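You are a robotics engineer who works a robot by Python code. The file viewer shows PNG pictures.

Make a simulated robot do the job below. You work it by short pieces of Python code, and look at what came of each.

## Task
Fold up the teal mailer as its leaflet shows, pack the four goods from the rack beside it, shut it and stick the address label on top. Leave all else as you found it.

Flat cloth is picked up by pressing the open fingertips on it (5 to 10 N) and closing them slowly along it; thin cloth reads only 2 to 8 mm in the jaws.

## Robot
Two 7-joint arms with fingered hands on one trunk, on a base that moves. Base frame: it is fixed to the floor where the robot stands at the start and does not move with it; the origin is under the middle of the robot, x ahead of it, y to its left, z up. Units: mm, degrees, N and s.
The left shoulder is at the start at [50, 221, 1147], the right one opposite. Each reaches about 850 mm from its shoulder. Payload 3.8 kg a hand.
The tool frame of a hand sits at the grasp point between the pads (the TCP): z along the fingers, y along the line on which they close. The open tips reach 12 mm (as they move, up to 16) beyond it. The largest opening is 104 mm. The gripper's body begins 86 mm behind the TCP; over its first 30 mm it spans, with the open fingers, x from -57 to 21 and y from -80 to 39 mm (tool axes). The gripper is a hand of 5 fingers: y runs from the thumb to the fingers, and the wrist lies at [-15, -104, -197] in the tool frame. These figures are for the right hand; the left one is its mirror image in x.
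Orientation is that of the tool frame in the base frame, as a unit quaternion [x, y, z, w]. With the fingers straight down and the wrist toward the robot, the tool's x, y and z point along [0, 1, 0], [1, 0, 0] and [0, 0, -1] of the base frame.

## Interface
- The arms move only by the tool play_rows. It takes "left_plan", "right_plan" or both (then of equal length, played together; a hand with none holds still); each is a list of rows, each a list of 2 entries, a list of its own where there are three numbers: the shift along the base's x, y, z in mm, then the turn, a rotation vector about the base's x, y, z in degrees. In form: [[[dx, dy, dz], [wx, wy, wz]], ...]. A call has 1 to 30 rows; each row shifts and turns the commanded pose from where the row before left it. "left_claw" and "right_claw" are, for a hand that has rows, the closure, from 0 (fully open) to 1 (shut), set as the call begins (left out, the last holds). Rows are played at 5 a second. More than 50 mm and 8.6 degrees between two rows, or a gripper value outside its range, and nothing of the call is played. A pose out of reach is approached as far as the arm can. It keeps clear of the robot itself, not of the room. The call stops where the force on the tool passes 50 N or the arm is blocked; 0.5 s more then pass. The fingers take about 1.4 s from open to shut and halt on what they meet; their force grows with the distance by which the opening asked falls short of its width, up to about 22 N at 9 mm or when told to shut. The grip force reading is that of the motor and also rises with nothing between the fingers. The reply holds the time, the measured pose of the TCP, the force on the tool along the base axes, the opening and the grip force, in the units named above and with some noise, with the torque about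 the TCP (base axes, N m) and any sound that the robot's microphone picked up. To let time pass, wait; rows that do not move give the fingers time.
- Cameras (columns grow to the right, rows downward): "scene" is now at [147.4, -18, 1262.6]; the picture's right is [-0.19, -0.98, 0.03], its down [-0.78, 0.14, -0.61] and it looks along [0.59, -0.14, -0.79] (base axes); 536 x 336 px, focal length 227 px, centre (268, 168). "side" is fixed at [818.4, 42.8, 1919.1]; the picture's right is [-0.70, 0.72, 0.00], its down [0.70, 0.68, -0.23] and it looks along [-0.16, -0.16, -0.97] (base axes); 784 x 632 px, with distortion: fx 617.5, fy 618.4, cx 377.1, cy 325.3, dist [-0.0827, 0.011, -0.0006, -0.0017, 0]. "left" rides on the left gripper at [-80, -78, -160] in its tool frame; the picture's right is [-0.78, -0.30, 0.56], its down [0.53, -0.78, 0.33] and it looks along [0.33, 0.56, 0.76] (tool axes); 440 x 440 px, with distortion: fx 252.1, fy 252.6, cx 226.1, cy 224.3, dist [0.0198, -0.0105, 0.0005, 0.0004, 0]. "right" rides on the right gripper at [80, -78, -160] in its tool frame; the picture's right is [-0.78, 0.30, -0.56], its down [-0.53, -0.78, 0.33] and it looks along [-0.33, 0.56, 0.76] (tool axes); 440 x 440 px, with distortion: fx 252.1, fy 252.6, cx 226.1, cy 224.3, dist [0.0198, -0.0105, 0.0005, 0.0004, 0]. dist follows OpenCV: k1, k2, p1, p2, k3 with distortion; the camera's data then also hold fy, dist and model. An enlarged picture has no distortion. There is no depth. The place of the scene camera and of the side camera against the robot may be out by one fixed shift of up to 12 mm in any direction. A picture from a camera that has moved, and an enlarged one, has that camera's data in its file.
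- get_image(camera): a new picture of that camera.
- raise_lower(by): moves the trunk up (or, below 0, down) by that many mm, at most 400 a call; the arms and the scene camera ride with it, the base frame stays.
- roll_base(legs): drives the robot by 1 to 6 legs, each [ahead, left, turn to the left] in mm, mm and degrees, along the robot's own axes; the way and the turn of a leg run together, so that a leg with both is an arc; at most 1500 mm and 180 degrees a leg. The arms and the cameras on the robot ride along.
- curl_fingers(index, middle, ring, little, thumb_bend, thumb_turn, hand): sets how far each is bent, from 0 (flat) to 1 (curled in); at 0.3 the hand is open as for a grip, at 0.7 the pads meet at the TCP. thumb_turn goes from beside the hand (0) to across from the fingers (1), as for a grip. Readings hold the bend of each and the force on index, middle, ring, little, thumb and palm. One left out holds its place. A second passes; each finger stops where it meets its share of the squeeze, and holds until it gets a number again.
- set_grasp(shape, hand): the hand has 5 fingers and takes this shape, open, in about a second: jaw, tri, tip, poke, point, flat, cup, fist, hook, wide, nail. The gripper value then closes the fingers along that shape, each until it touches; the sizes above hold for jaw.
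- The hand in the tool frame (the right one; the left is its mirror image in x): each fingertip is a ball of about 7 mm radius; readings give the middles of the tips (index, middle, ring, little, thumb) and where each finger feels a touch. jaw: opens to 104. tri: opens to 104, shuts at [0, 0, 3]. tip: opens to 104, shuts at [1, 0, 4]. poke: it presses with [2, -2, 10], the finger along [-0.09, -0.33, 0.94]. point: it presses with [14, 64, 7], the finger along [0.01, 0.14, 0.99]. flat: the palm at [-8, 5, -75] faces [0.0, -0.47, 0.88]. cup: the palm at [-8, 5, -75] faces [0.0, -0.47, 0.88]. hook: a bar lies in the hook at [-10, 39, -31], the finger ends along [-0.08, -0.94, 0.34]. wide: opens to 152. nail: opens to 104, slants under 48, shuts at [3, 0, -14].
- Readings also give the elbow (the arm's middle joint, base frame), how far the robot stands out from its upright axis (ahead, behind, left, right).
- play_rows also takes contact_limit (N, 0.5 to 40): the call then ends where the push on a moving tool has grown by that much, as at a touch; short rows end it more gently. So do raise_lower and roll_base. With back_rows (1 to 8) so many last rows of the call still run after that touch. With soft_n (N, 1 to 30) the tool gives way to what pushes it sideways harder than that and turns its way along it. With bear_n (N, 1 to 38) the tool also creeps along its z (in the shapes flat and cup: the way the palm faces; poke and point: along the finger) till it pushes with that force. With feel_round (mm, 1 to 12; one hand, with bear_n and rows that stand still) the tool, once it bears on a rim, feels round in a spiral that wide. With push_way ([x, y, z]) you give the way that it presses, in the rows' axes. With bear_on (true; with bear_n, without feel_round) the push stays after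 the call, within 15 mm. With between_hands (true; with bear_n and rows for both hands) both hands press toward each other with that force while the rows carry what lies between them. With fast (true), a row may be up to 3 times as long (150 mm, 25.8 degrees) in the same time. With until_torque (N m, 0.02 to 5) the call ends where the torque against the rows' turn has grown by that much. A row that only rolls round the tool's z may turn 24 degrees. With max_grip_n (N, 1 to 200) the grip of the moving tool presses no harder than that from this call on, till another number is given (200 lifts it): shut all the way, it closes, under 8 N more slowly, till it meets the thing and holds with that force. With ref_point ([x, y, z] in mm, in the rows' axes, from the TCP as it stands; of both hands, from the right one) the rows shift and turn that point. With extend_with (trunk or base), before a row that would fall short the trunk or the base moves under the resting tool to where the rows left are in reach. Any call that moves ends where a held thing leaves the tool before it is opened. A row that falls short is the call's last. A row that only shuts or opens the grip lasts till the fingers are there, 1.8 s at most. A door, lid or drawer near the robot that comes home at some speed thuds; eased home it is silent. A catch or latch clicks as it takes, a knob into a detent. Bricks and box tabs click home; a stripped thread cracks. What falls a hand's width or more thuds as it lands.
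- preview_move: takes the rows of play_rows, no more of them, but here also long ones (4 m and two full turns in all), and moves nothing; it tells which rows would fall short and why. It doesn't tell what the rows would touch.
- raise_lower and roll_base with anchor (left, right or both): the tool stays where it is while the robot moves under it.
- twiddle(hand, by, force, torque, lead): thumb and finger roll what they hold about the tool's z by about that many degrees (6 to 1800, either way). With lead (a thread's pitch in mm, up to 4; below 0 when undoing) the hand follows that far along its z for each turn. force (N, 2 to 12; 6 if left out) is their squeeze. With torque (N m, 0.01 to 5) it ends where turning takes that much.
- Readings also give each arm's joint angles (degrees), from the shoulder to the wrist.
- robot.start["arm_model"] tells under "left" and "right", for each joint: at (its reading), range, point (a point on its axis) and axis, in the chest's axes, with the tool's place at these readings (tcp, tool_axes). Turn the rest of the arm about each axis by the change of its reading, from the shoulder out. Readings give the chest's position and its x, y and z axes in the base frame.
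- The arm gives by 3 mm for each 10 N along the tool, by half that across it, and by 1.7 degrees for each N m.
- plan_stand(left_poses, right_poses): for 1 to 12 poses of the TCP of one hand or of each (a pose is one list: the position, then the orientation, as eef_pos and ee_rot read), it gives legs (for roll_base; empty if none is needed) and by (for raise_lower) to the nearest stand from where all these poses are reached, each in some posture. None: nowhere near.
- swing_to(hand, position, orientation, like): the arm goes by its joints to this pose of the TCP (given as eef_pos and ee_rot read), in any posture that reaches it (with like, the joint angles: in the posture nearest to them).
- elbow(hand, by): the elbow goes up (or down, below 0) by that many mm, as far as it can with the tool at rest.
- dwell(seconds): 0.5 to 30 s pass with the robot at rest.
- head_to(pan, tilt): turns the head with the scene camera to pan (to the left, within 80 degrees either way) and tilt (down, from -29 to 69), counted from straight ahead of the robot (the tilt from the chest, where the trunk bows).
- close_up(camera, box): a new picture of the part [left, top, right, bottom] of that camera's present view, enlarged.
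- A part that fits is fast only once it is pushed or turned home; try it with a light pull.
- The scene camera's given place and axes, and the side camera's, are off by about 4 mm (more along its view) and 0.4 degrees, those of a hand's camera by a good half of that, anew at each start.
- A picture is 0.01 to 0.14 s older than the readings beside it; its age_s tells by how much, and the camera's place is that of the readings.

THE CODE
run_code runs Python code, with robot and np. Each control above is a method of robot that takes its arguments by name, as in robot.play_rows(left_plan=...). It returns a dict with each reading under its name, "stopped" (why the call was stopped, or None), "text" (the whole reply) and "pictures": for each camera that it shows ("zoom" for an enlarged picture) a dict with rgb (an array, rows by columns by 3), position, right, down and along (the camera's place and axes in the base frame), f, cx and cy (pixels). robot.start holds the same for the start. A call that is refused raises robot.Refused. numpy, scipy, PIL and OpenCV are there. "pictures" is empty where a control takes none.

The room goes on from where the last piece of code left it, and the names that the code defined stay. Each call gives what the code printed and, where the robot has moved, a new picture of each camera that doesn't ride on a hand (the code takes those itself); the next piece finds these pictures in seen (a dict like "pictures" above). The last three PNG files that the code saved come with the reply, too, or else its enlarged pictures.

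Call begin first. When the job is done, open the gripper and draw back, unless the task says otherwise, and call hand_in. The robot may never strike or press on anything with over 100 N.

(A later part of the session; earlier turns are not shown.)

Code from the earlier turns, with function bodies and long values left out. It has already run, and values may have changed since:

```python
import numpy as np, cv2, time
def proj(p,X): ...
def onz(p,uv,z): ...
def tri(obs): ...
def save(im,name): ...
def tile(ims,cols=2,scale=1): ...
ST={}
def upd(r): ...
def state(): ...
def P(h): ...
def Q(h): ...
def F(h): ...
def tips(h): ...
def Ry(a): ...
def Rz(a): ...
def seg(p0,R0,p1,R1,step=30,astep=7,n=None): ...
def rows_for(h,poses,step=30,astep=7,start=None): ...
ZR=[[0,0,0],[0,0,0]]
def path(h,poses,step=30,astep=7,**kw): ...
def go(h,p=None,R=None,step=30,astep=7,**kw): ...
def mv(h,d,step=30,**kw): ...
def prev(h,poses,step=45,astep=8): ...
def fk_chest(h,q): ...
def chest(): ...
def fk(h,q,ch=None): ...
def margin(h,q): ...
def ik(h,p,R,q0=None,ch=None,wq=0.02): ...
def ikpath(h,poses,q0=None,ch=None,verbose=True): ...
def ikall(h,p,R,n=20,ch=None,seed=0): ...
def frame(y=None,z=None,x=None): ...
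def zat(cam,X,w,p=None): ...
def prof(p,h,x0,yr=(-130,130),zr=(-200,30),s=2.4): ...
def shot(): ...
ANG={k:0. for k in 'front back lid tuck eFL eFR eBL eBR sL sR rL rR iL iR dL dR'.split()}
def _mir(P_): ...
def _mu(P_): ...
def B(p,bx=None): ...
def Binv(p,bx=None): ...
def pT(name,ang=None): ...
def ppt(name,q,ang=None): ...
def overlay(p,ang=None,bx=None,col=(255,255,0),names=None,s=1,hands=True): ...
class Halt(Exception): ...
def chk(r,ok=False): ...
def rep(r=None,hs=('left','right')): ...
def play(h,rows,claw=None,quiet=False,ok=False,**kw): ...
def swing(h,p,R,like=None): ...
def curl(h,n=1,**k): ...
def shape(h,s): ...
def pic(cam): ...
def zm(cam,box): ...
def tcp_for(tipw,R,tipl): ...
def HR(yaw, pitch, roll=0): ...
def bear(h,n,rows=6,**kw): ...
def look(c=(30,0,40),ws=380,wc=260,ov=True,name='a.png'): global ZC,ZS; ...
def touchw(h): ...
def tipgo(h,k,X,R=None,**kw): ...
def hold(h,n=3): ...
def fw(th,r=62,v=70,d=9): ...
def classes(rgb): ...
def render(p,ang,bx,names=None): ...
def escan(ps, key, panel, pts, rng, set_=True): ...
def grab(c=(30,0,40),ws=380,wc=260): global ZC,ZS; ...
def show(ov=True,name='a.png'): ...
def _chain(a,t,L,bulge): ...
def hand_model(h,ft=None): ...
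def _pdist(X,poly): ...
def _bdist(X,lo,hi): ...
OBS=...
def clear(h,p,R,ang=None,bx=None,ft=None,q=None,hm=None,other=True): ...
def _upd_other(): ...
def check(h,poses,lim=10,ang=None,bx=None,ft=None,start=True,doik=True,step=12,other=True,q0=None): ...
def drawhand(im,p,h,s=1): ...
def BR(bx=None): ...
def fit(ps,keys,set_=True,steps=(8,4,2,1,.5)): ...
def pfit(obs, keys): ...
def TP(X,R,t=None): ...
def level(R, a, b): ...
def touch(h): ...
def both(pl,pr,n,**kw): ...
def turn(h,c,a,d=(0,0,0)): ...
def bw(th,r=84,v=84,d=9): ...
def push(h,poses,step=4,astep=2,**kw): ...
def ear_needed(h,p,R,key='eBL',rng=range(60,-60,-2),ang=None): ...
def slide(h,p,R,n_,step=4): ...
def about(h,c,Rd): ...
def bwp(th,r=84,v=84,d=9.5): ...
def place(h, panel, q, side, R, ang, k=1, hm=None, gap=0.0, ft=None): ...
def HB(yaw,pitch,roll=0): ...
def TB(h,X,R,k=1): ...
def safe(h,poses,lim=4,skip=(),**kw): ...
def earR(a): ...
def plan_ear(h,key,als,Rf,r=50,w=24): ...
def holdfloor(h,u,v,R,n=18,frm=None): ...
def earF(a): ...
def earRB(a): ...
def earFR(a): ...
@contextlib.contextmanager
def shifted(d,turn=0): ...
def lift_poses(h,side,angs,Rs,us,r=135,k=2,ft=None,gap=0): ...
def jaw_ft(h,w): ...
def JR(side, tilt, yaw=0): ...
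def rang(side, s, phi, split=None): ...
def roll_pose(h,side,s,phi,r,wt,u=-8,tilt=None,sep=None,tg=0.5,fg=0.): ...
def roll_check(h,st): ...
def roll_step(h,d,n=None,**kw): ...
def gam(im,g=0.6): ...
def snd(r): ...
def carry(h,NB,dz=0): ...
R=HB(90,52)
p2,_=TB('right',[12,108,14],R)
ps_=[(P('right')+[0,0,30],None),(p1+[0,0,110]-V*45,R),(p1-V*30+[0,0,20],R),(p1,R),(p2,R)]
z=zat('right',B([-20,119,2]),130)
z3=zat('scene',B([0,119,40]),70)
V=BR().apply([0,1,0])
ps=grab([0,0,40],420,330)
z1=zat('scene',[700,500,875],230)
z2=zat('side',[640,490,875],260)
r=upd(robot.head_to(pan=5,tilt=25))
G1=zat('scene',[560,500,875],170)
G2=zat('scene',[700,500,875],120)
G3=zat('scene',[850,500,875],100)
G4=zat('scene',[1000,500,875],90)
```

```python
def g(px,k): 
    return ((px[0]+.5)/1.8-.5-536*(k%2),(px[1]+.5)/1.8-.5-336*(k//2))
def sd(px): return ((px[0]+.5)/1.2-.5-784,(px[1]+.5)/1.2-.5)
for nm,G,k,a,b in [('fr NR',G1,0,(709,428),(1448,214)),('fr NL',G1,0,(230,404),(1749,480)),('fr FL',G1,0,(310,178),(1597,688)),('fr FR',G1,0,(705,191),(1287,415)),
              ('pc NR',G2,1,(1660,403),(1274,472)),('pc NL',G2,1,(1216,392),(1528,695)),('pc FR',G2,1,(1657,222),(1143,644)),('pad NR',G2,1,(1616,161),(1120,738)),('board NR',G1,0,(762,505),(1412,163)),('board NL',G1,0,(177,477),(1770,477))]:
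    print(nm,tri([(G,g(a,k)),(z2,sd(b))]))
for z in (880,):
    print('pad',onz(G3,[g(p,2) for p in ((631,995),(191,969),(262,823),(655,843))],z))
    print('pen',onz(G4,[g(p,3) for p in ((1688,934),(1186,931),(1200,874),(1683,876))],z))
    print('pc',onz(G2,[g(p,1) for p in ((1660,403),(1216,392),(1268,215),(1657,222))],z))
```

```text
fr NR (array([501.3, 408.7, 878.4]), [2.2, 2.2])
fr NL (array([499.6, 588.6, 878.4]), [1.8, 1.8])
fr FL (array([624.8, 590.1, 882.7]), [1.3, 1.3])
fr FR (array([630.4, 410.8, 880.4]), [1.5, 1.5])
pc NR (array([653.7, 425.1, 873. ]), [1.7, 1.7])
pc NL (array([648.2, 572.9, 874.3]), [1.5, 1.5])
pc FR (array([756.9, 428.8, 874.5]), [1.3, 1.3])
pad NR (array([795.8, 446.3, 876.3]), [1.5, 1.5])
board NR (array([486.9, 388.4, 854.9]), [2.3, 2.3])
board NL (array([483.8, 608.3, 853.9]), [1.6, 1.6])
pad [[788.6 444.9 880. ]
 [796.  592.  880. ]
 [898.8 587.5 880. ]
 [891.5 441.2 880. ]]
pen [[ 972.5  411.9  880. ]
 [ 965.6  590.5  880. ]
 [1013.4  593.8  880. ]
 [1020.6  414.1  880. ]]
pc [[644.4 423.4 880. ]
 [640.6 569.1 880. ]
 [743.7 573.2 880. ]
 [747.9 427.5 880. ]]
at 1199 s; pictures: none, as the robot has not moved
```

```python
OBS['goods']=([498,408,850],[1025,595,882]); OBS['rack']=([485,388,850],[1080,610,855])
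safe('right',[(np.array([440,300,1010]),HR(60,38)),(np.array([470,380,1010]),HR(90,40.5))],lim=15)
shape('right','wide'); print(ST['right_grip_width'],ST['right_fingertips'])
WT={}
ims=[]
for w in (152,136,130,112,105):
    play('right',[ZR]*4,claw=1-w/152,quiet=True); WT[w]=np.array(ST['right_fingertips']); print(w,ST['right_grip_width'],ST['right_fingertips'])
    if w in (130,105):
        z=zat('scene',P('right')+[0,0,30],170); im=cv2.resize(z['rgb'],None,fx=1.8,fy=1.8,interpolation=cv2.INTER_CUBIC)
        for yy in (-82.5,82.5):
            a,b=proj(z,[P('right')+Q('right').apply([0,yy,10]),P('right')+Q('right').apply([0,yy,-80])])*1.8
            cv2.line(im,tuple(a.astype(int)),tuple(b.astype(int)),(255,255,0),1)
        ims.append(im)
save(tile(ims),'c.png')
```

```text
0 [ 440.  300. 1010.]  
1 [ 470.  380. 1010.]  
r p [ 470.4  378.6 1008.6] F [-1.  -0.1 -0.8] w 0.1 ff [0.0, 0.0, 0.0, 0.0, 0.0, 0.1] q [71, 28, -41, 104, 88, -95, -26]
127.4 [[5.5, 83.7, -14.9], [-11.0, 86.2, -14.0], [-28.2, 85.0, -18.0], [-46.8, 76.1, -38.9], [10.5, -74.7, -7.6]]
152 152.1 [[5.5, 83.7, -14.9], [-10.9, 82.9, -13.7], [-28.6, 84.2, -17.0], [-46.4, 78.5, -37.7], [0.5, -83.3, -14.4]]
136 135.6 [[6.1, 73.7, -6.9], [-11.0, 75.4, -5.8], [-26.4, 75.8, -10.1], [-44.2, 70.9, -31.0], [0.1, -76.3, -8.1]]
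130 131.2 [[5.6, 72.8, -6.4], [-10.8, 71.9, -4.6], [-27.7, 72.2, -8.1], [-43.3, 68.1, -27.0], [0.3, -72.8, -6.1]]
112 109.4 [[6.6, 63.3, 1.2], [-10.4, 63.6, 2.4], [-27.3, 64.2, -2.9], [-44.3, 60.5, -21.8], [-0.3, -63.8, -0.2]]
105 98.7 [[6.2, 59.3, 2.0], [-12.0, 59.8, 2.8], [-27.2, 59.9, 0.3], [-44.6, 57.7, -20.2], [0.1, -60.5, 0.7]]
at 1210 s; pictures: scene, side, c.png
```

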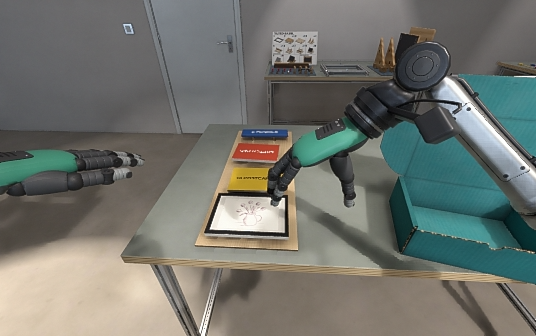

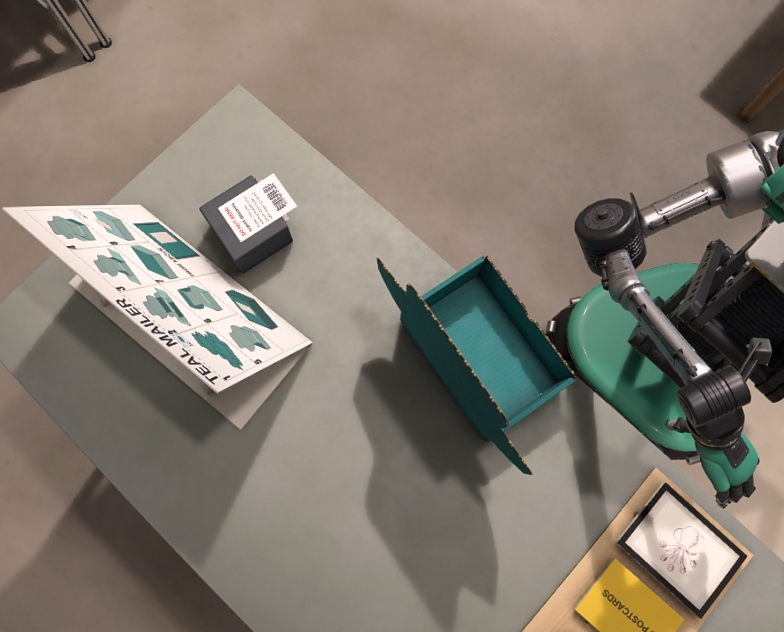

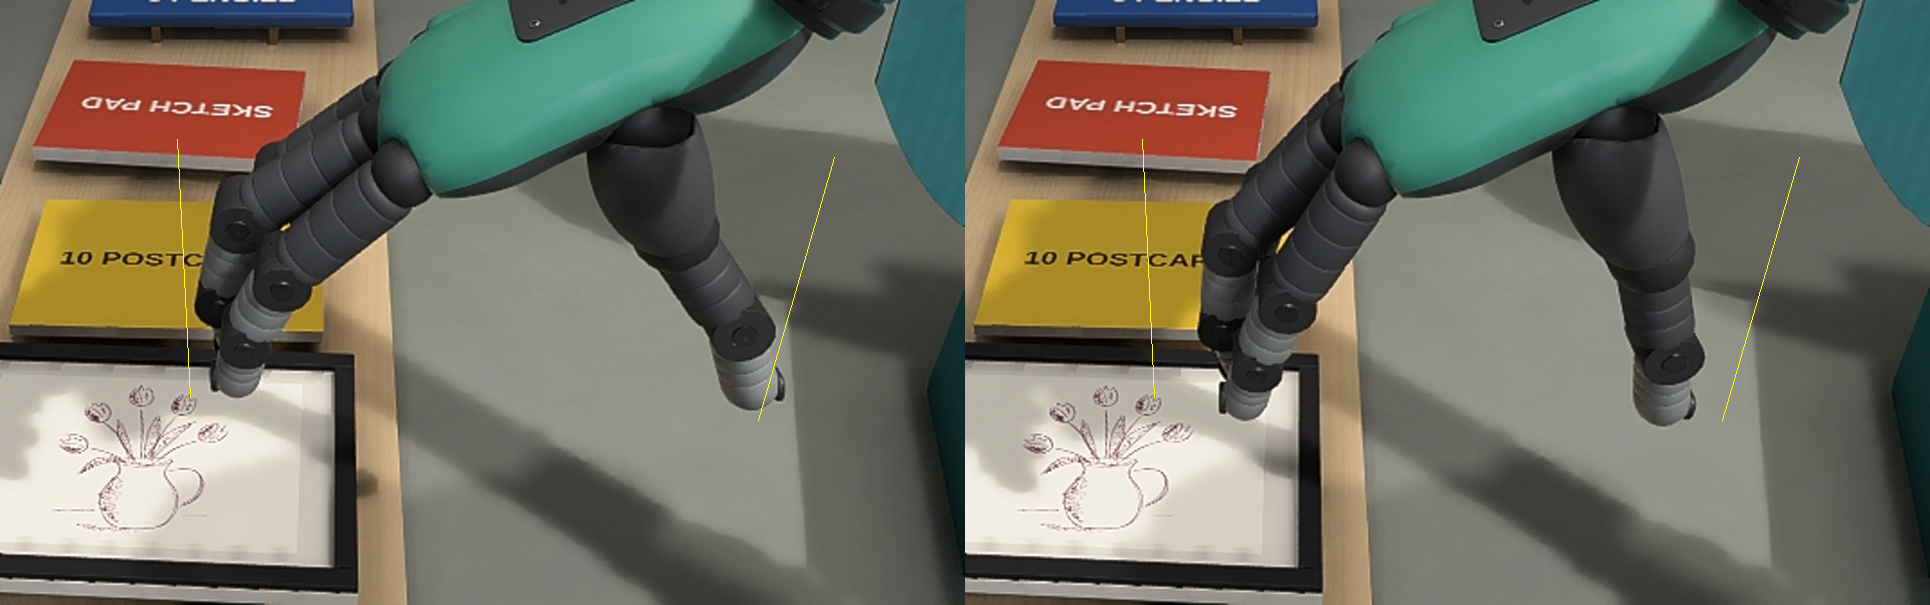

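```python
def base(): return np.array(ST['robot x, y, heading'],float)
def rel(p): b=base(); return np.array([b[0],b[1],0])+Rz(b[2]).apply(p)
shape('right','jaw')
ps_=[(rel([380,-200,1000]),HR(40,40)),(rel([300,-380,900]),HR(10,40)),(rel([170,-400,700]),HR(0,45))]
check('right',ps_,lim=40)
prev('right',ps_)
GO={'frame':dict(c=[564,499.5,880],yaw=0.6,W=130,L=180,T=12),'cards':dict(c=[702,501,874],yaw=1.8,W=105,L=148,T=7),'pad':dict(c=[850,517,877],yaw=-2.5,W=105,L=148,T=10),'pen':dict(c=[993,502.5,880],yaw=2.3,W=50,L=180,T=12)}
for bx_ in (100,150,200):
  with shifted([bx_-base()[0],290-base()[1],0]):
    print(bx_)
    ikpath('left',[(np.array(GO[k]['c'])+[0,0,-3],HR(0,40.5)) for k in GO]+[(np.array(GO['pen']['c']),HR(0,15))])
```

```text
0 [ 391.  205. 1000.] q [25, 63, 6, 141, 83, -88, 11] err 0 marg 3 
1 [309.  26. 900.] q [-16, 22, 55, 144, 64, -99, -16] err 9 marg 0 
2 [179.   8. 700.] q [-44, -8, 48, 134, 55, -64, -45] err 6 marg 0 
right hand would fall short: row 8, 9, 10, 11, 12, 13, 14, 15, 16, 17, 18 (row 8: joint 4 at its end (1 is at the shoulder); short by 6.0 mm and 1.0 degrees; another posture of the arm reaches the last pose; with extend_with the robot looks for a place from which the rows are in reach)
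right fingertips at the last pose, as now bent (base frame): [[237.0, 16.0, 693.0], [238.0, -1.0, 693.0], [239.0, -17.0, 696.0], [238.0, -34.0, 716.0], [119.0, 10.0, 705.0]]
100
[564. 500. 877.] q [ 21  36 -12 133  25 -96  33] err 0.0 0.0 marg 11 elbow [237. 681. 897.] wrist [ 460.  515. 1074.]
[702 501 871] q [ 42  27 -20 101  23 -87  23] err 0.0 0.0 marg 28 elbow [329. 634. 919.] wrist [ 598.  516. 1068.]
[850 517 874] q [ 70  14 -24  49  23 -69   9] err 0.0 0.0 marg 37 elbow [ 424.  569. 1010.] wrist [ 746.  532. 1071.]
[993. 502. 877.] q [ 87   3 -21  11  18 -38   5] err 67.9 13.1 marg 9 elbow [ 452.  514. 1092.] wrist [ 779.  515. 1053.]
[993. 502. 880.] q [ 83   3 -22  11  15 -18   8] err 34.4 3.7 marg 9 elbow [ 449.  514. 1070.] wrist [ 772.  515. 1008.]
150
[564. 500. 877.] q [ 12  41  -9 143  27 -96  37] err 0.0 0.0 marg 1 elbow [249. 702. 904.] wrist [ 460.  515. 1074.]
[702 501 871] q [ 35  31 -19 113  25 -91  27] err 0.0 0.0 marg 24 elbow [346. 657. 909.] wrist [ 598.  516. 1068.]
[850 517 874] q [ 59  20 -23  71  24 -77  15] err 0.0 0.0 marg 38 elbow [441. 601. 967.] wrist [ 746.  532. 1071.]
[993. 502. 877.] q [ 88   3 -20  11  18 -45   3] err 34.3 7.4 marg 9 elbow [ 502.  515. 1096.] wrist [ 830.  516. 1063.]
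[993. 502. 880.] q [ 74   6 -20  30  12 -31   9] err 0.0 0.0 marg 28 elbow [ 485.  534. 1025.] wrist [ 814.  518. 1013.]
200
[564. 500. 877.] q [  11   41   -8  144   32 -102   37] err 25.4 6.1 marg 0 elbow [298. 703. 906.] wrist [ 506.  516. 1079.]
[702 501 871] q [ 27  36 -16 125  26 -93  31] err 0.0 0.0 marg 19 elbow [362. 677. 904.] wrist [ 598.  516. 1068.]
[850 517 874] q [ 51  25 -22  88  25 -83  19] err 0.0 0.0 marg 32 elbow [458. 627. 941.] wrist [ 746.  532. 1071.]
[993. 502. 877.] q [ 89   3 -22  11  21 -52   2] err 4.3 1.0 marg 9 elbow [ 553.  516. 1100.] wrist [ 881.  517. 1073.]
[993. 502. 880.] q [ 57  12 -18  61   9 -44  14] err 0.0 0.0 marg 35 elbow [493. 564. 954.] wrist [ 814.  518. 1013.]
at 1215 s; pictures: scene, side
```

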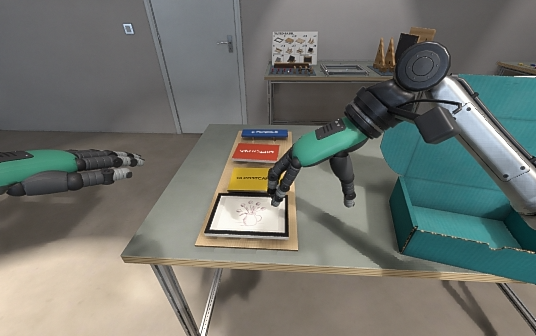

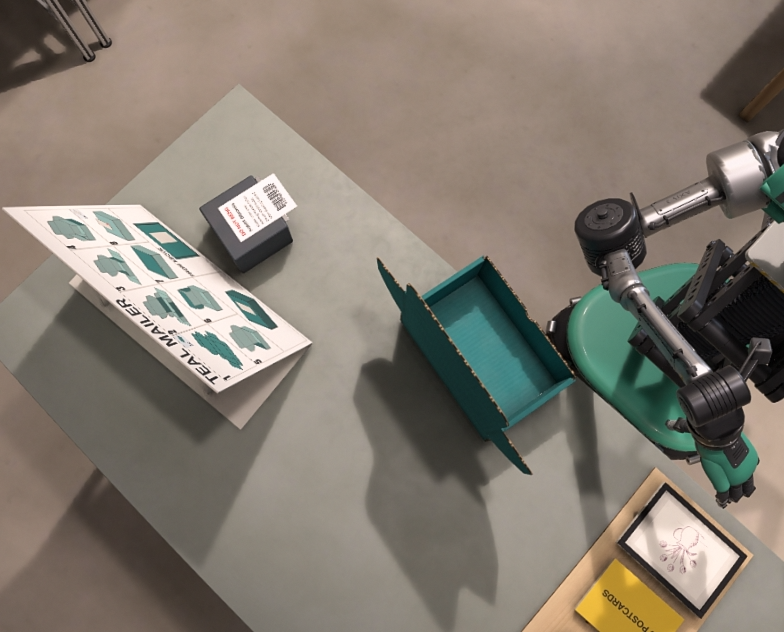

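```python
ps_=[(rel([410,-200,1000]),HR(50,40)),(rel([370,-330,900]),HR(25,38)),(rel([340,-400,760]),HR(10,38)),(rel([170,-450,630]),HR(0,45))]
check('right',ps_,lim=40)
r=prev('right',ps_)
if 'fall short' not in r['text']:
    safe('right',ps_,lim=15)
    print(ST['stands out'],ST['right_elbow'])
    go('left',[430,690,1010],HR(-5,38))
    shape('left','wide')
    r=upd(robot.roll_base(legs=[[0,-115,0.6]])); rep(r); print(base())
    safe('left',[(np.array([520,540,1000]),HR(0,40.5))],lim=20)
```

```text
0 [ 421.  205. 1000.] q [37, 67, -8, 131, 90, -82, -2] err 0 marg 13 
1 [380.  75. 900.] q [-14, 39, 39, 138, 68, -86, -13] err 0 marg 6 front:little_tip 8 sL:ring_tip 33 eFL:ring_tip 31 rL:ring_tip 32 iL:ring_tip 32
2 [349.   6. 760.] q [-28, 22, 38, 128, 54, -67, -25] err 0 marg 7 front:little_tip 12 floor:little_tip 23 table:ring_tip 28
3 [178. -42. 630.] q [-44, 6, 43, 115, 62, -51, -48] err 0 marg 16 
every row is in reach
right fingertips at the last pose, as now bent (base frame): [[236.0, -34.0, 622.0], [237.0, -51.0, 622.0], [238.0, -67.0, 625.0], [238.0, -84.0, 645.0], [119.0, -40.0, 634.0]]
0 [ 421.  205. 1000.]  
1 [380.  75. 900.]  
2 [349.   6. 760.]  
3 [178. -42. 630.]  
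r p [176.4 -40.5 631.3] F [-0.2  0.   0.5] w 97.7 ff [0.0, 0.0, 0.1, 0.0, 0.1, 0.0] q [-49, 10, 40, 116, 63, -46, -43]
[495.0, 351.0, 540.0, 517.0] [-157.0, 124.7, 957.9]
l p [ 428.8  691.2 1011.1] F [0.4 0.4 0.3] w 0.0 ff [0.0, 0.1, 0.0, 0.0, 0.0, 0.1] q [11, 72, 20, 140, 69, -87, 38]
l p [ 427.3  578.7 1010.9] F [ 0.6 -1.   1. ] w 151.6 ff [0.0, 0.1, 0.0, 0.0, 0.1, 0.0] q [11, 72, 20, 140, 69, -87, 38]
r p [ 182.2 -153.3  630.1] F [-1.  -1.1  1.1] w 97.7 ff [0.0, 0.0, 0.0, 0.0, 0.0, 0.0] q [-49, 10, 40, 116, 63, -46, -43]
[ 13.1 298.9   0.3]
0 [ 520.  540. 1000.]  
l p [520.8 539.  998.7] F [ 0.3 -0.1 -0.1] w 151.6 ff [0.0, 0.0, 0.0, 0.1, 0.0, 0.0] q [58, 57, -30, 122, 55, -95, 42]
at 1229 s; pictures: scene, side
```

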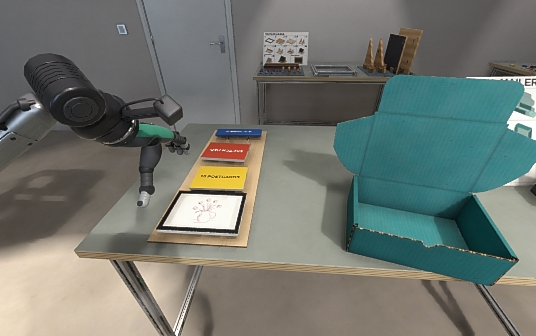

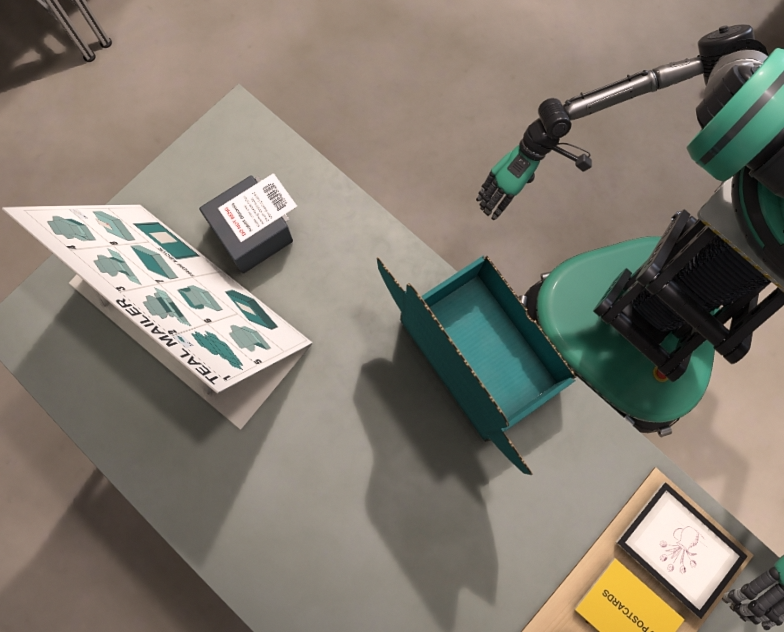

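```python
src='''
def safe(h,poses,lim=4,skip=(),**kw):
    w=check(h,poses,lim=max(lim,8),doik=False)
    if w<lim: raise Halt('clearance %.0f'%w)
    return path(h,poses,**kw)
def base(): return np.array(ST['robot x, y, heading'],float)
def rel(p): b=base(); return np.array([b[0],b[1],0])+Rz(b[2]).apply(p)
def gcorn(g,dz=0):
    R=Rz(g['yaw']); return np.array(g['c'])+R.apply([[-g['W']/2,-g['L']/2,dz],[-g['W']/2,g['L']/2,dz],[g['W']/2,g['L']/2,dz],[g['W']/2,-g['L']/2,dz]])
def gover(p,names,s=1.5,im=None):
    im=np.ascontiguousarray(cv2.resize(p['rgb'],None,fx=s,fy=s,interpolation=cv2.INTER_CUBIC)) if im is None else im
    for k in names:
        W=gcorn(GO[k]); W=np.vstack([W,W[:1]]); pts=np.vstack([np.linspace(W[i],W[i+1],8) for i in range(4)]); uv=proj(p,pts)
        for a,b in zip(uv[:-1],uv[1:]):
            if a[0]>-5e3 and b[0]>-5e3: cv2.line(im,tuple(np.round(((a+.5)*s-.5)*8).astype(int)),tuple(np.round(((b+.5)*s-.5)*8).astype(int)),(0,255,0),1,cv2.LINE_AA,3)
    return im
def driveto(x,y,hd=0,**kw):
    b=base(); d=Rz(-b[2]).apply([x-b[0],y-b[1],0])
    r=upd(robot.roll_base(legs=[[float(d[0]),float(d[1]),float(hd-b[2])]],**kw)); rep(r,()); print('base',base()); return r
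'''
open('lib11.py','w').write(src); exec(src)
driveto(160,298)
safe('left',[(np.array([830,517,975]),HR(-2.5,40.5))],lim=20)
L1=pic('left'); S1=zat('scene',[850,500,875],170)
safe('left',[(np.array([850,517,925]),HR(-2.5,40.5))],lim=15)
L2=pic('left')
save(tile([gover(L1,GO,2),gover(L2,GO,2)]),'c.png'); save(gover(S1,GO,2),'b.png')
```

```text
base [163.  290.5   0.3]
0 [830. 517. 975.]  
l p [829.8 514.7 973.2] F [-0.4  0.3 -1. ] w 151.6 ff [0.0, 0.1, 0.1, 0.0, 0.0, 0.0] q [73, 34, -41, 82, 44, -84, 25]
0 [850. 517. 925.]  
l p [849.2 518.2 926.3] F [-1.  -0.3 -0.3] w 151.6 ff [0.1, 0.0, 0.1, 0.0, 0.1, 0.0] q [70, 32, -42, 76, 42, -77, 23]
at 1236 s; pictures: scene, side, c.png, b.png
```

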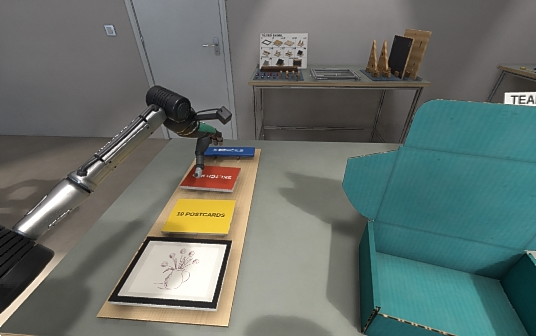

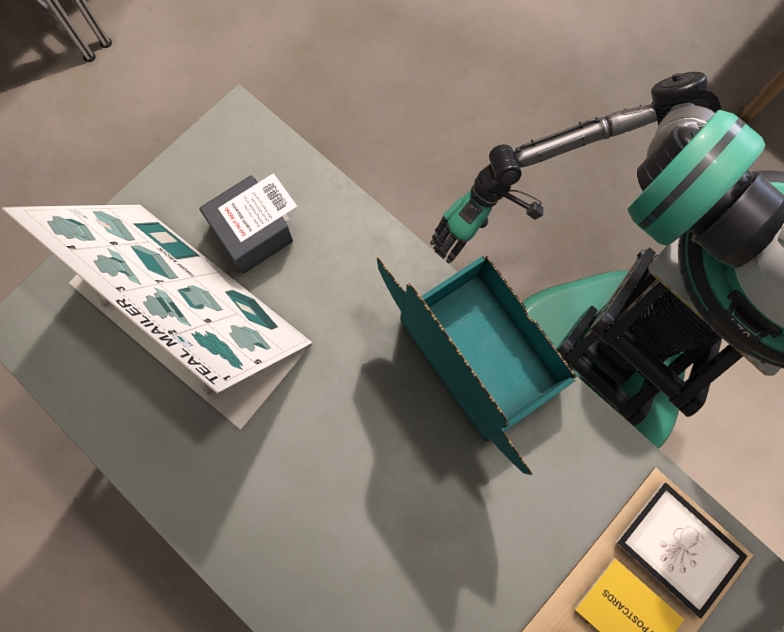

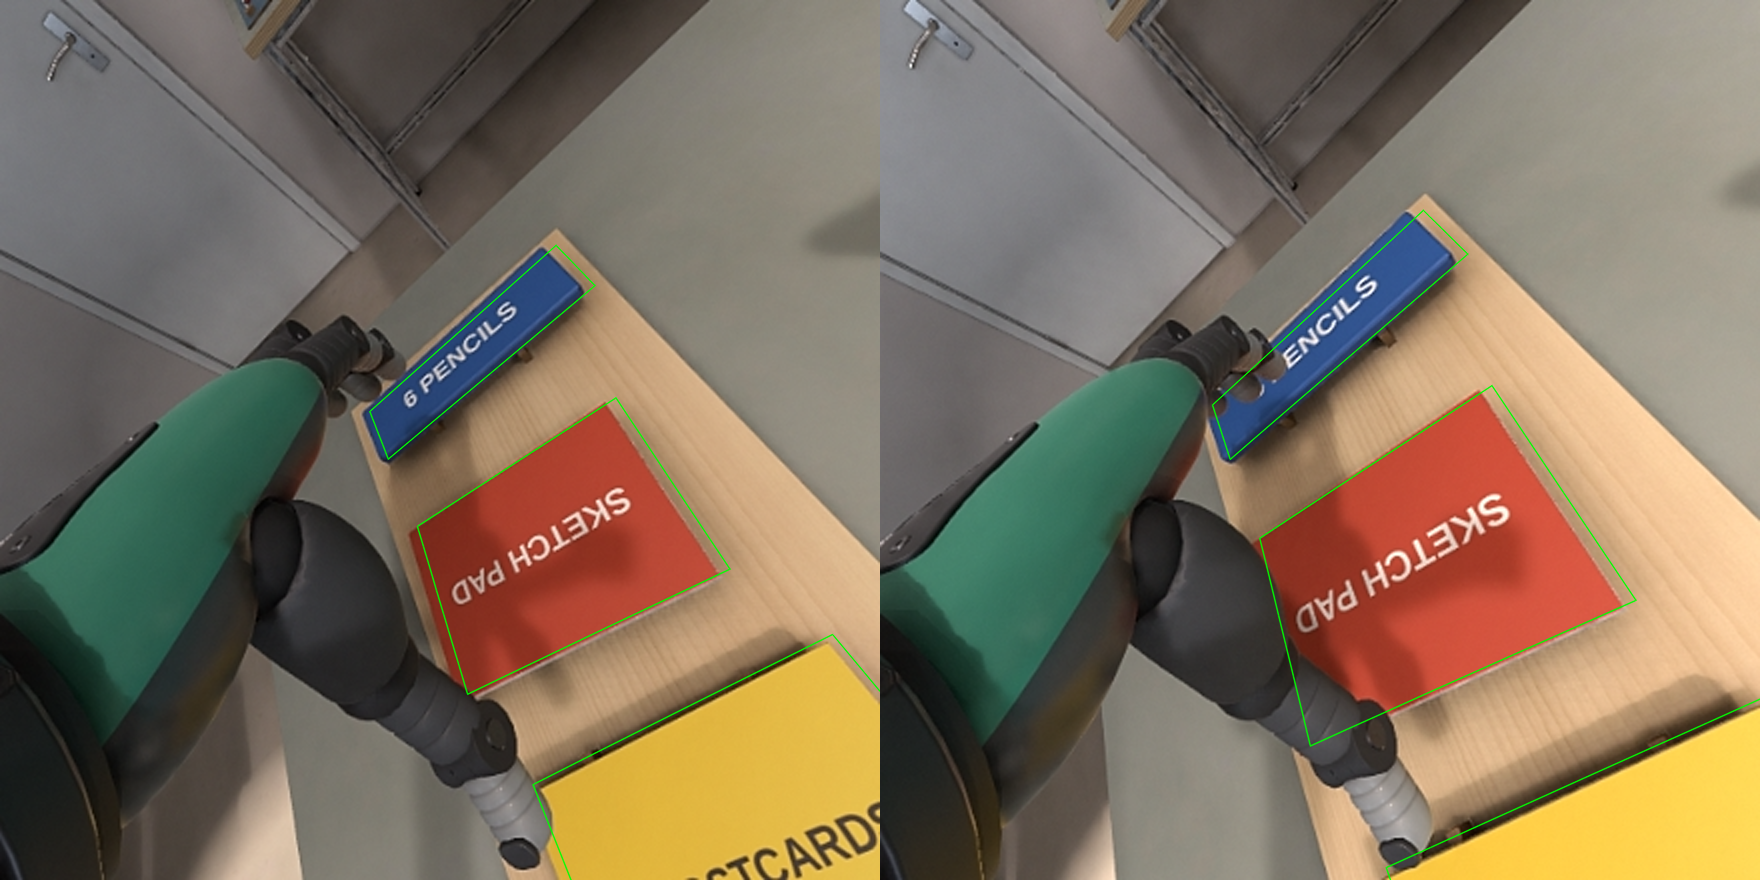

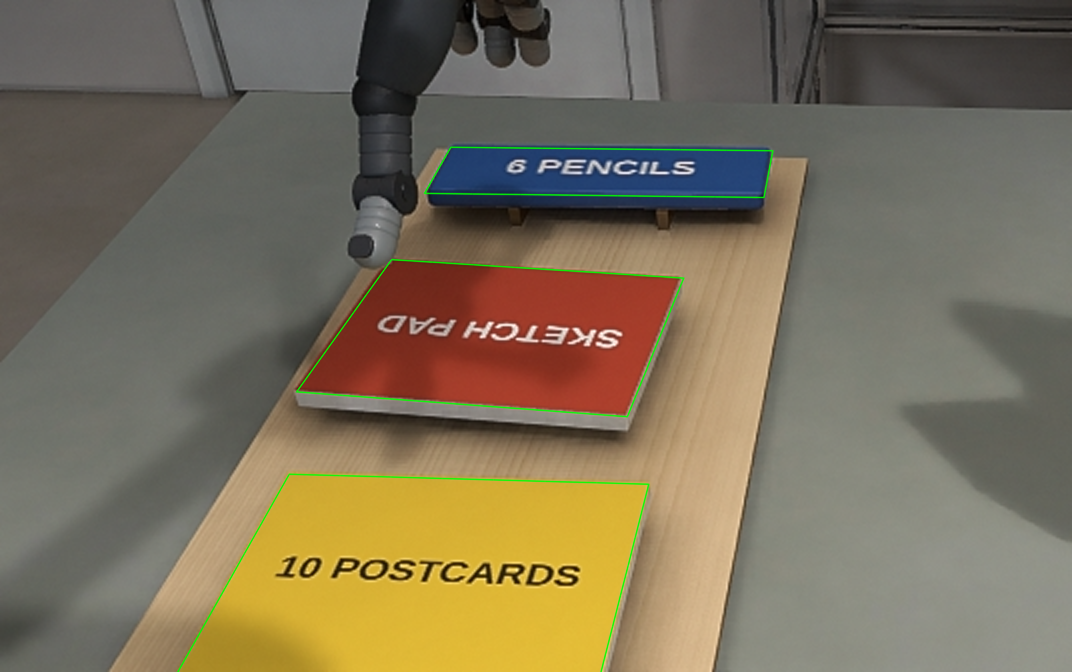

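```python
GO['pad']['c']=[851,520,877]
g=GO['pad']; R=HR(g['yaw'],40.5)
play('left',[ZR]*3,claw=1-124/152,quiet=True)
pg=np.array([g['c'][0],g['c'][1]-3,873.5])
go('left',pg+[0,0,25],R,step=10)
r=go('left',pg,R,step=5,contact_limit=3,ok=True)
r=play('left',[ZR]*7,claw=1.0,max_grip_n=9,ok=True)
print(tips('left').round(1).tolist()); print(ST['left_touch'])
r=mv('left',[0,0,25],step=6,ok=True); snd(r)
state(); print(ST['left_mean force'],ST['left_moment'])
save(tile([pic('left'),zat('scene',P('left'),130)],scale=1.7),'c.png')
```

```text
l p [853.  518.6 897.2] F [ 1.2 -0.3 -1.1] w 120.9 ff [0.0, 0.1, 0.0, 0.0, 0.0, 0.0] q [68, 32, -42, 74, 41, -74, 23]
l p [852.5 515.7 873.6] F [ 0.2 -0.4 -0.1] w 120.9 ff [0.0, 0.1, 0.1, 0.0, 0.1, 0.0] q [66, 32, -44, 74, 40, -71, 24]
l p [853.1 515.9 875.2] F [0.7 0.6 1. ] w 104.9 ff [6.9, 2.1, 2.1, 0.1, 9.6, 0.0] q [66, 32, -44, 74, 41, -71, 24]
[[911.0, 507.4, 872.0], [909.8, 524.0, 870.7], [910.4, 541.3, 875.6], [906.6, 556.7, 892.7], [793.2, 517.4, 874.0]]
[[-5.9, 51.3, -3.0], [10.2, 51.3, 4.3], [28.2, 49.9, -0.4], None, [-0.8, -53.6, -3.0]]
l p [852.1 515.6 899.6] F [-0.1  0.2 -1.6] w 104.7 ff [6.0, 1.7, 1.9, 0.1, 9.8, 0.0] q [68, 32, -44, 75, 41, -74, 24]
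[0.15, 0.35, -0.99] [-0.01, -0.02, 0.01]
at 1246 s; pictures: scene, side, c.png
```

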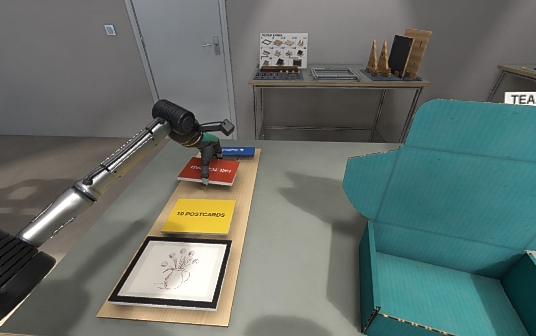

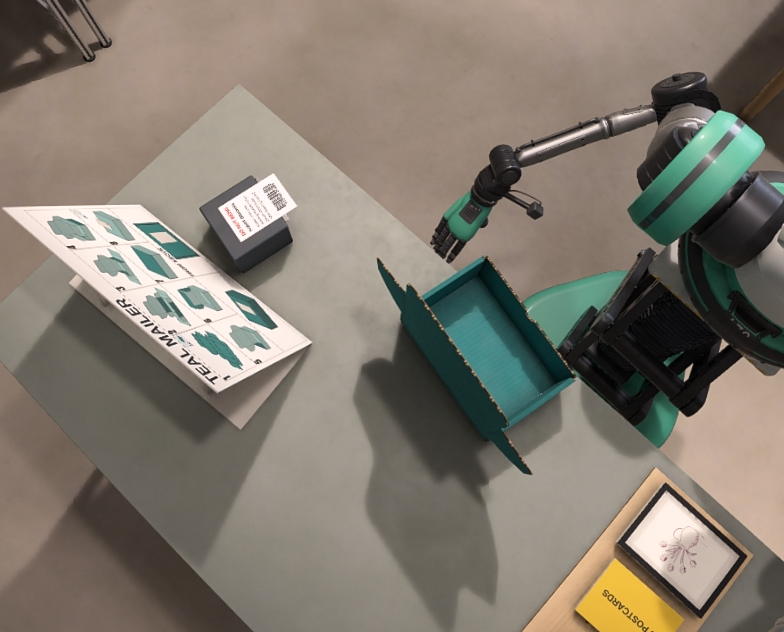

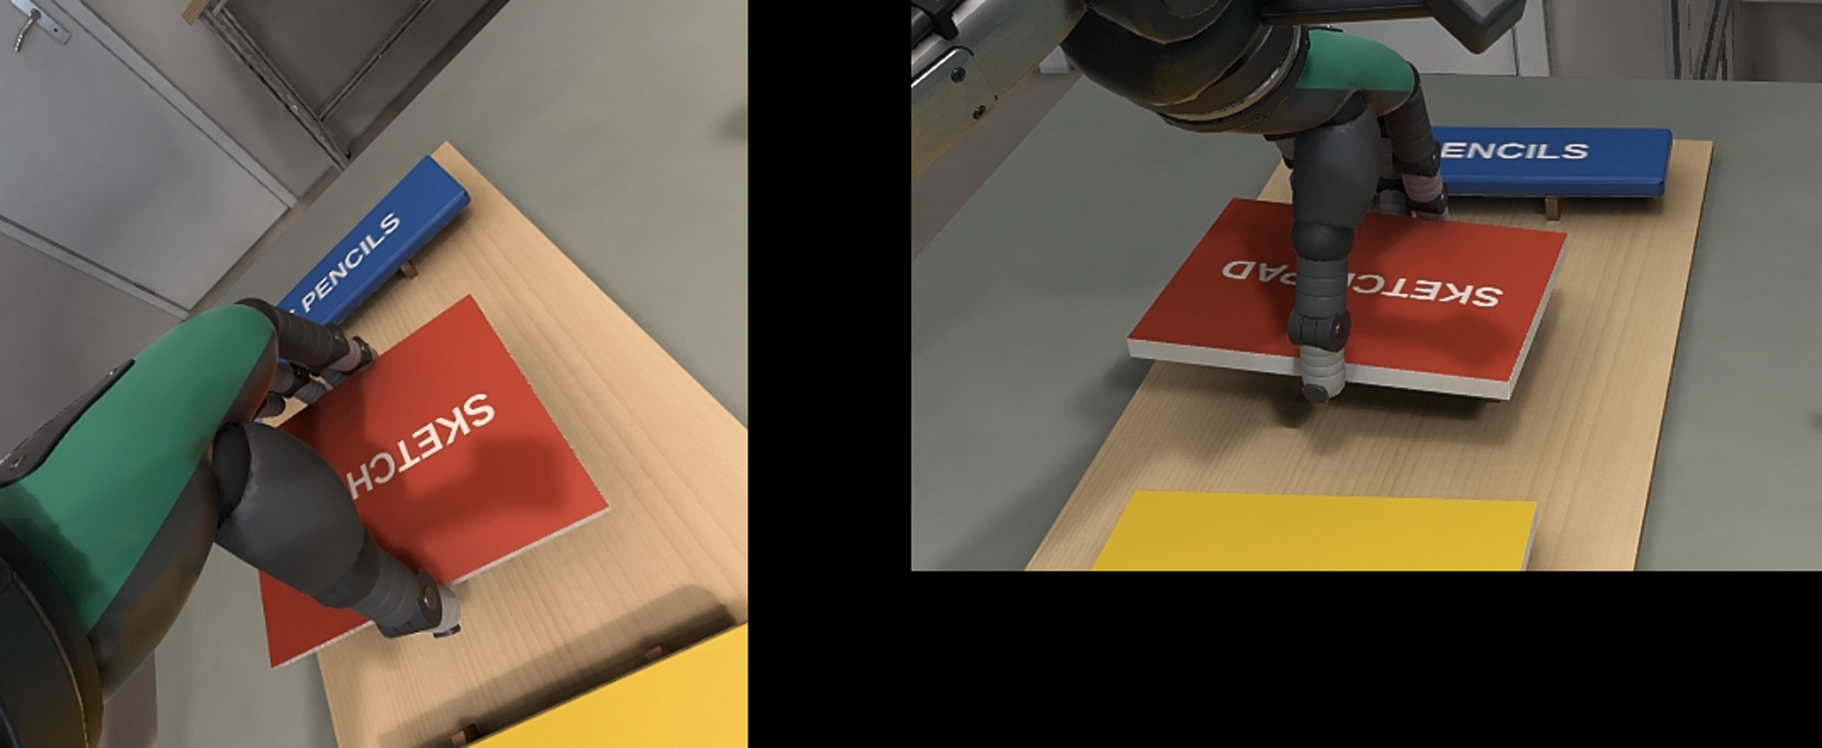

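```python
src='''
def to_box(h='left',w=140):
    go(h,[P(h)[0],P(h)[1],1000],step=15,quiet=True)
    b=base(); go(h,[b[0]+520,b[1]+215,1000],HR(-8,40.5),step=20,astep=3,quiet=True)
    driveto(25,b[1]); driveto(25,-60)
    upd(robot.head_to(pan=8,tilt=35))
    ps=grab([0,0,40],420,330); fit(ps,['x','y','yaw'])
    safe(h,[(B([-12,0,w]),HB(0,40.5))],lim=6,step=15,astep=3)
    print(ST[h+'_finger forces'],ST[h+'_grip_width'])
'''
open('lib11.py','a').write(src); exec(src)
to_box()
ps=grab([0,0,80],380,300); show(True)
save(overlay(pic('left'),s=2),'c.png')
```

```text
base [ 28.  293.3  -0.6]
base [ 28.5 -50.9   0.4]
fit x=552.5 y=37.0 yaw=-12.2
0 [541.  40. 992.]  
l p [540.7  38.1 992.2] F [ 0.1  0.6 -0.7] w 97.6 ff [4.0, 3.8, 1.4, 0.0, 8.6, 0.0] q [67, 35, -43, 117, 46, -99, 44]
[4.0, 3.8, 1.4, 0.0, 8.6, 0.0] 97.6
at 1262 s; pictures: scene, side, a.png, c.png
```

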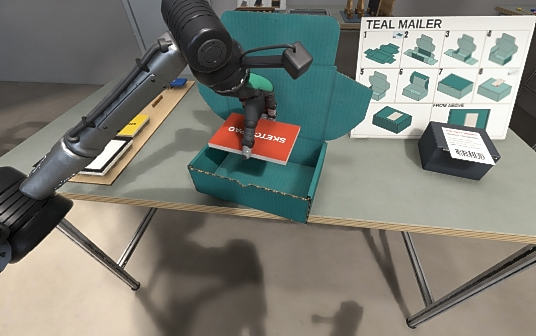

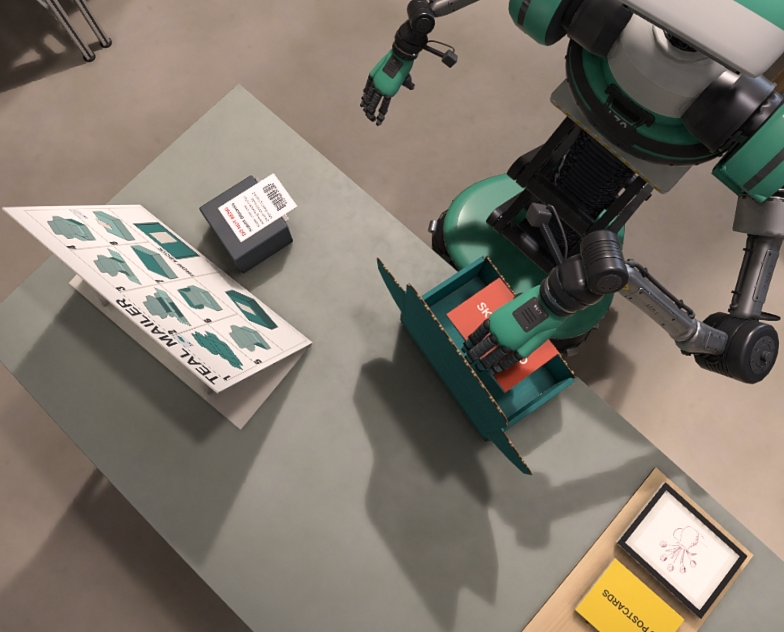

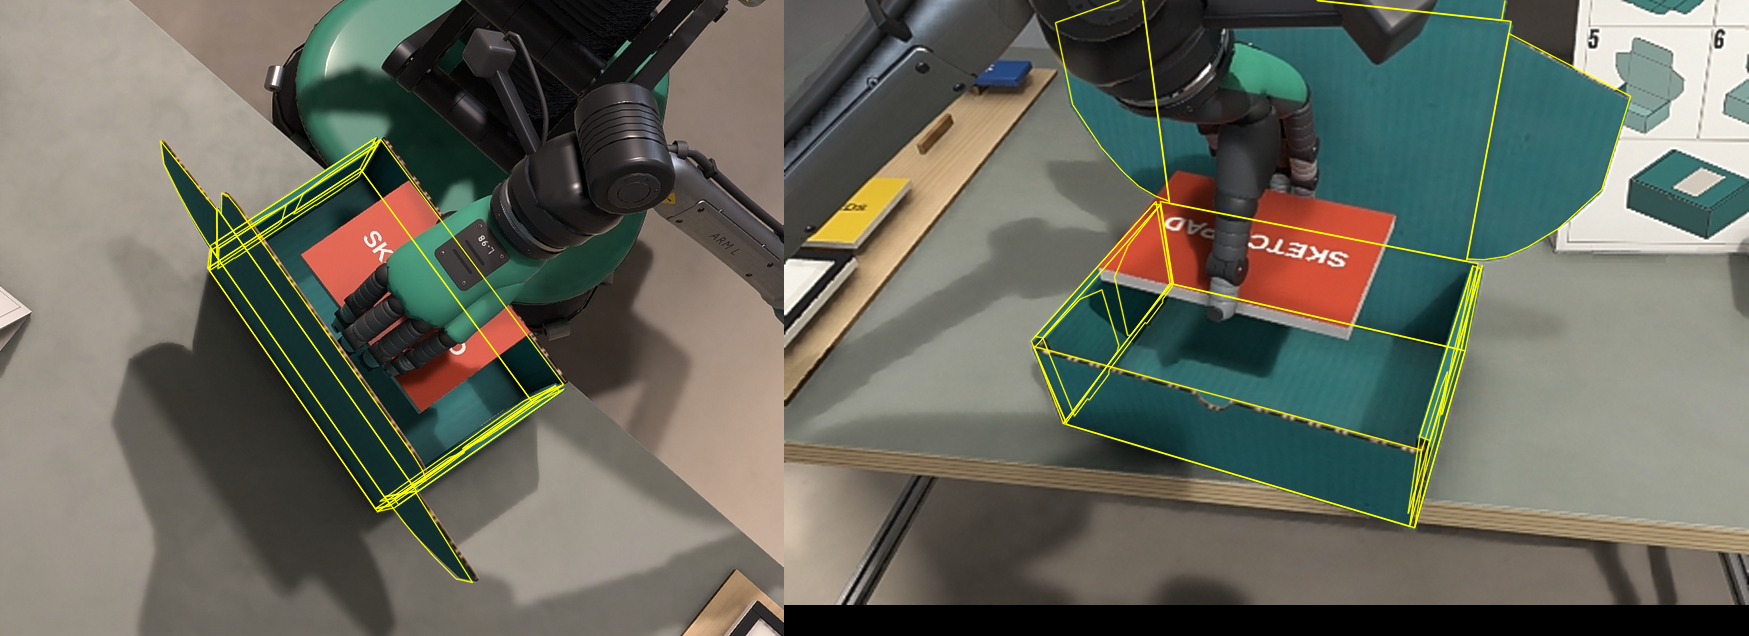

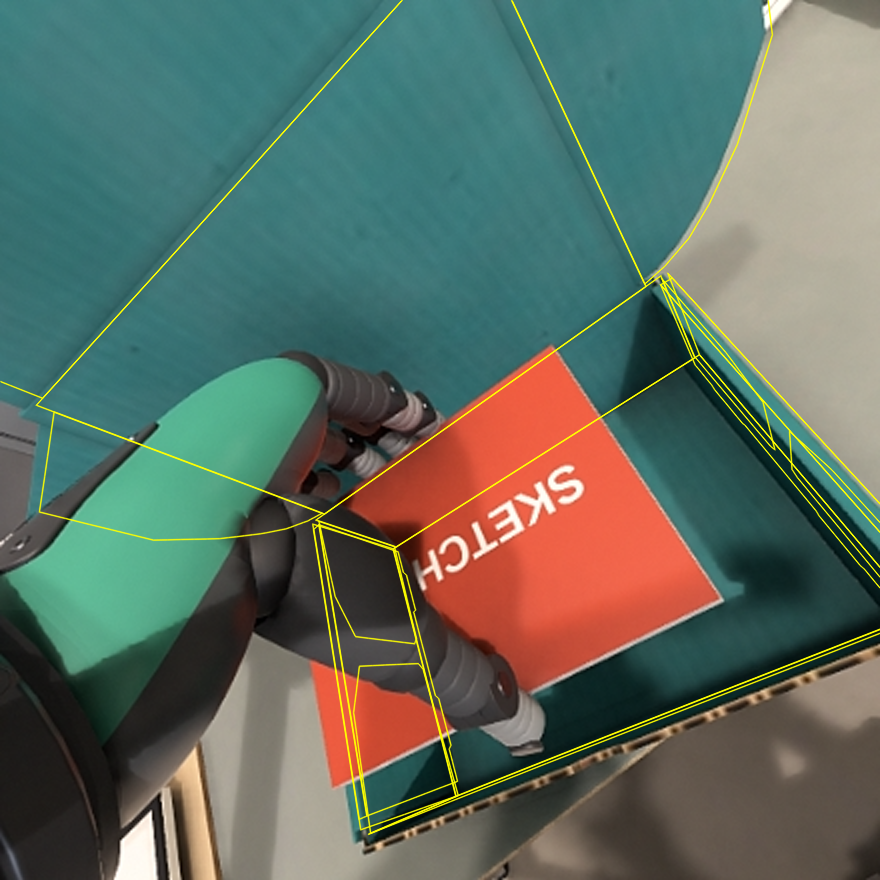

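```python
R=HB(0,40.5)
safe('left',[(B([1,0,120]),R),(B([1,0,22]),R)],lim=4,step=12)
r=go('left',B([1,0,2]),R,step=2,contact_limit=2.0,ok=True); print(Binv(P('left')),Binv(tips('left')).round().tolist())
r=play('left',[ZR]*4,claw=1-114/152,ok=True); snd(r)
r=go('left',B([0,0,125]),R,step=10,contact_limit=3,ok=True); snd(r)
ps=grab([0,0,40],320,240); show(False)
```

```text
0 [553.  37. 972.]  
1 [553.  37. 874.]  
STOPPED: stopped in row 11 (left hand): the held thing left the tool; the commanded pose is now the measured one
  > stopped in row 11 (left hand): the held thing left the tool; the commanded pose is now the measured one
l p [553.8  35.8 876.9] F [0.1 0.3 0.1] w 80.4 ff [0.1, 0.0, 0.1, 0.0, 0.0, 0.0] q [56, 37, -50, 114, 36, -85, 44]
r p [ 195.1 -502.9  630.9] F [-0.7 -0.9  1. ] w 97.7 ff [0.0, 0.0, 0.0, 0.1, 0.0, 0.1] q [-49, 10, 40, 116, 63, -46, -43]
Traceback (most recent call last):
  File "code150", line 2, in <module>
    safe('left',[(B([1,0,120]),R),(B([1,0,22]),R)],lim=4,step=12)
    ~~~~^^^^^^^^^^^^^^^^^^^^^^^^^^^^^^^^^^^^^^^^^^^^^^^^^^^^^^^^^
Halt: stopped in row 11 (left hand): the held thing left the tool; the commanded pose is now the measured one
at 1267 s; pictures: scene, side
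```

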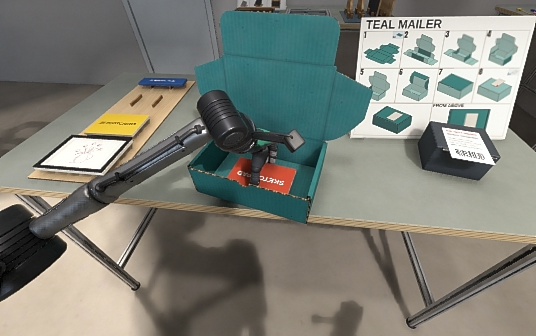

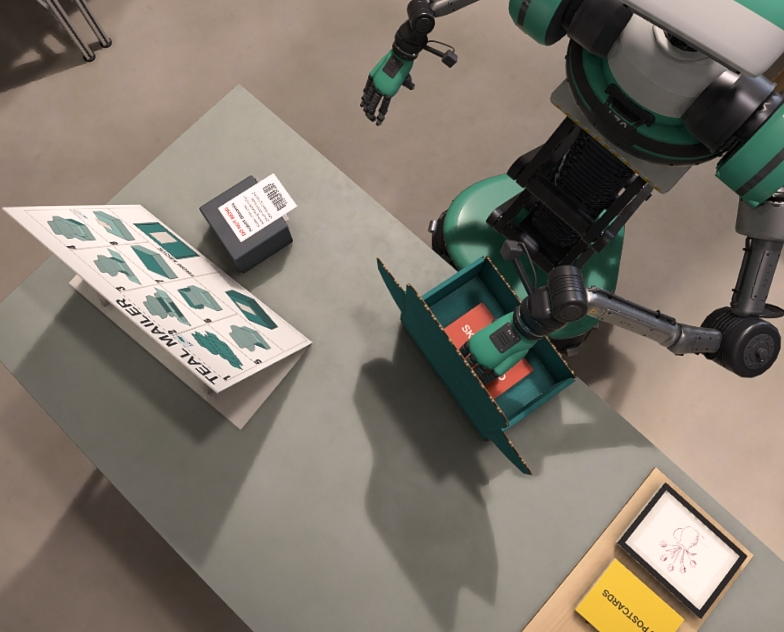

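```python
print(Binv(tips('left')).round().tolist())
r=play('left',[[[0,0,6],[0,0,0]]]*3,claw=1-100/152,ok=True); snd(r)
r=go('left',B([-15,0,135]),R,step=12,contact_limit=3,ok=True); snd(r)
safe('left',[(B([-45,190,150]),R)],lim=8)
ps=grab([0,0,40],320,240); fit(ps,['x','y','yaw']); show(False)
```

```text
[[48.0, -7.0, 20.0], [44.0, 10.0, 20.0], [52.0, 26.0, 25.0], [44.0, 42.0, 38.0], [-47.0, -0.0, 22.0]]
l p [553.2  37.2 894.2] F [-0.1  1.2  0. ] w 97.9 ff [0.0, 0.1, 0.0, 0.0, 0.0, 0.0] q [58, 37, -49, 115, 37, -87, 43]
l p [538.1  39.7 986.1] F [ 0.7 -0.4 -0.4] w 96.6 ff [0.0, 0.0, 0.0, 0.0, 0.0, 0.0] q [66, 35, -43, 118, 45, -100, 43]
0 [ 548.  232. 1002.]  
l p [ 549.5  231.9 1001.8] F [ 0.3 -0.3 -0.5] w 96.6 ff [0.1, 0.1, 0.1, 0.1, 0.0, 0.1] q [54, 62, -22, 114, 65, -86, 22]
fit x=552.0 y=37.0 yaw=-12.0
at 1277 s; pictures: scene, side, a.png
```

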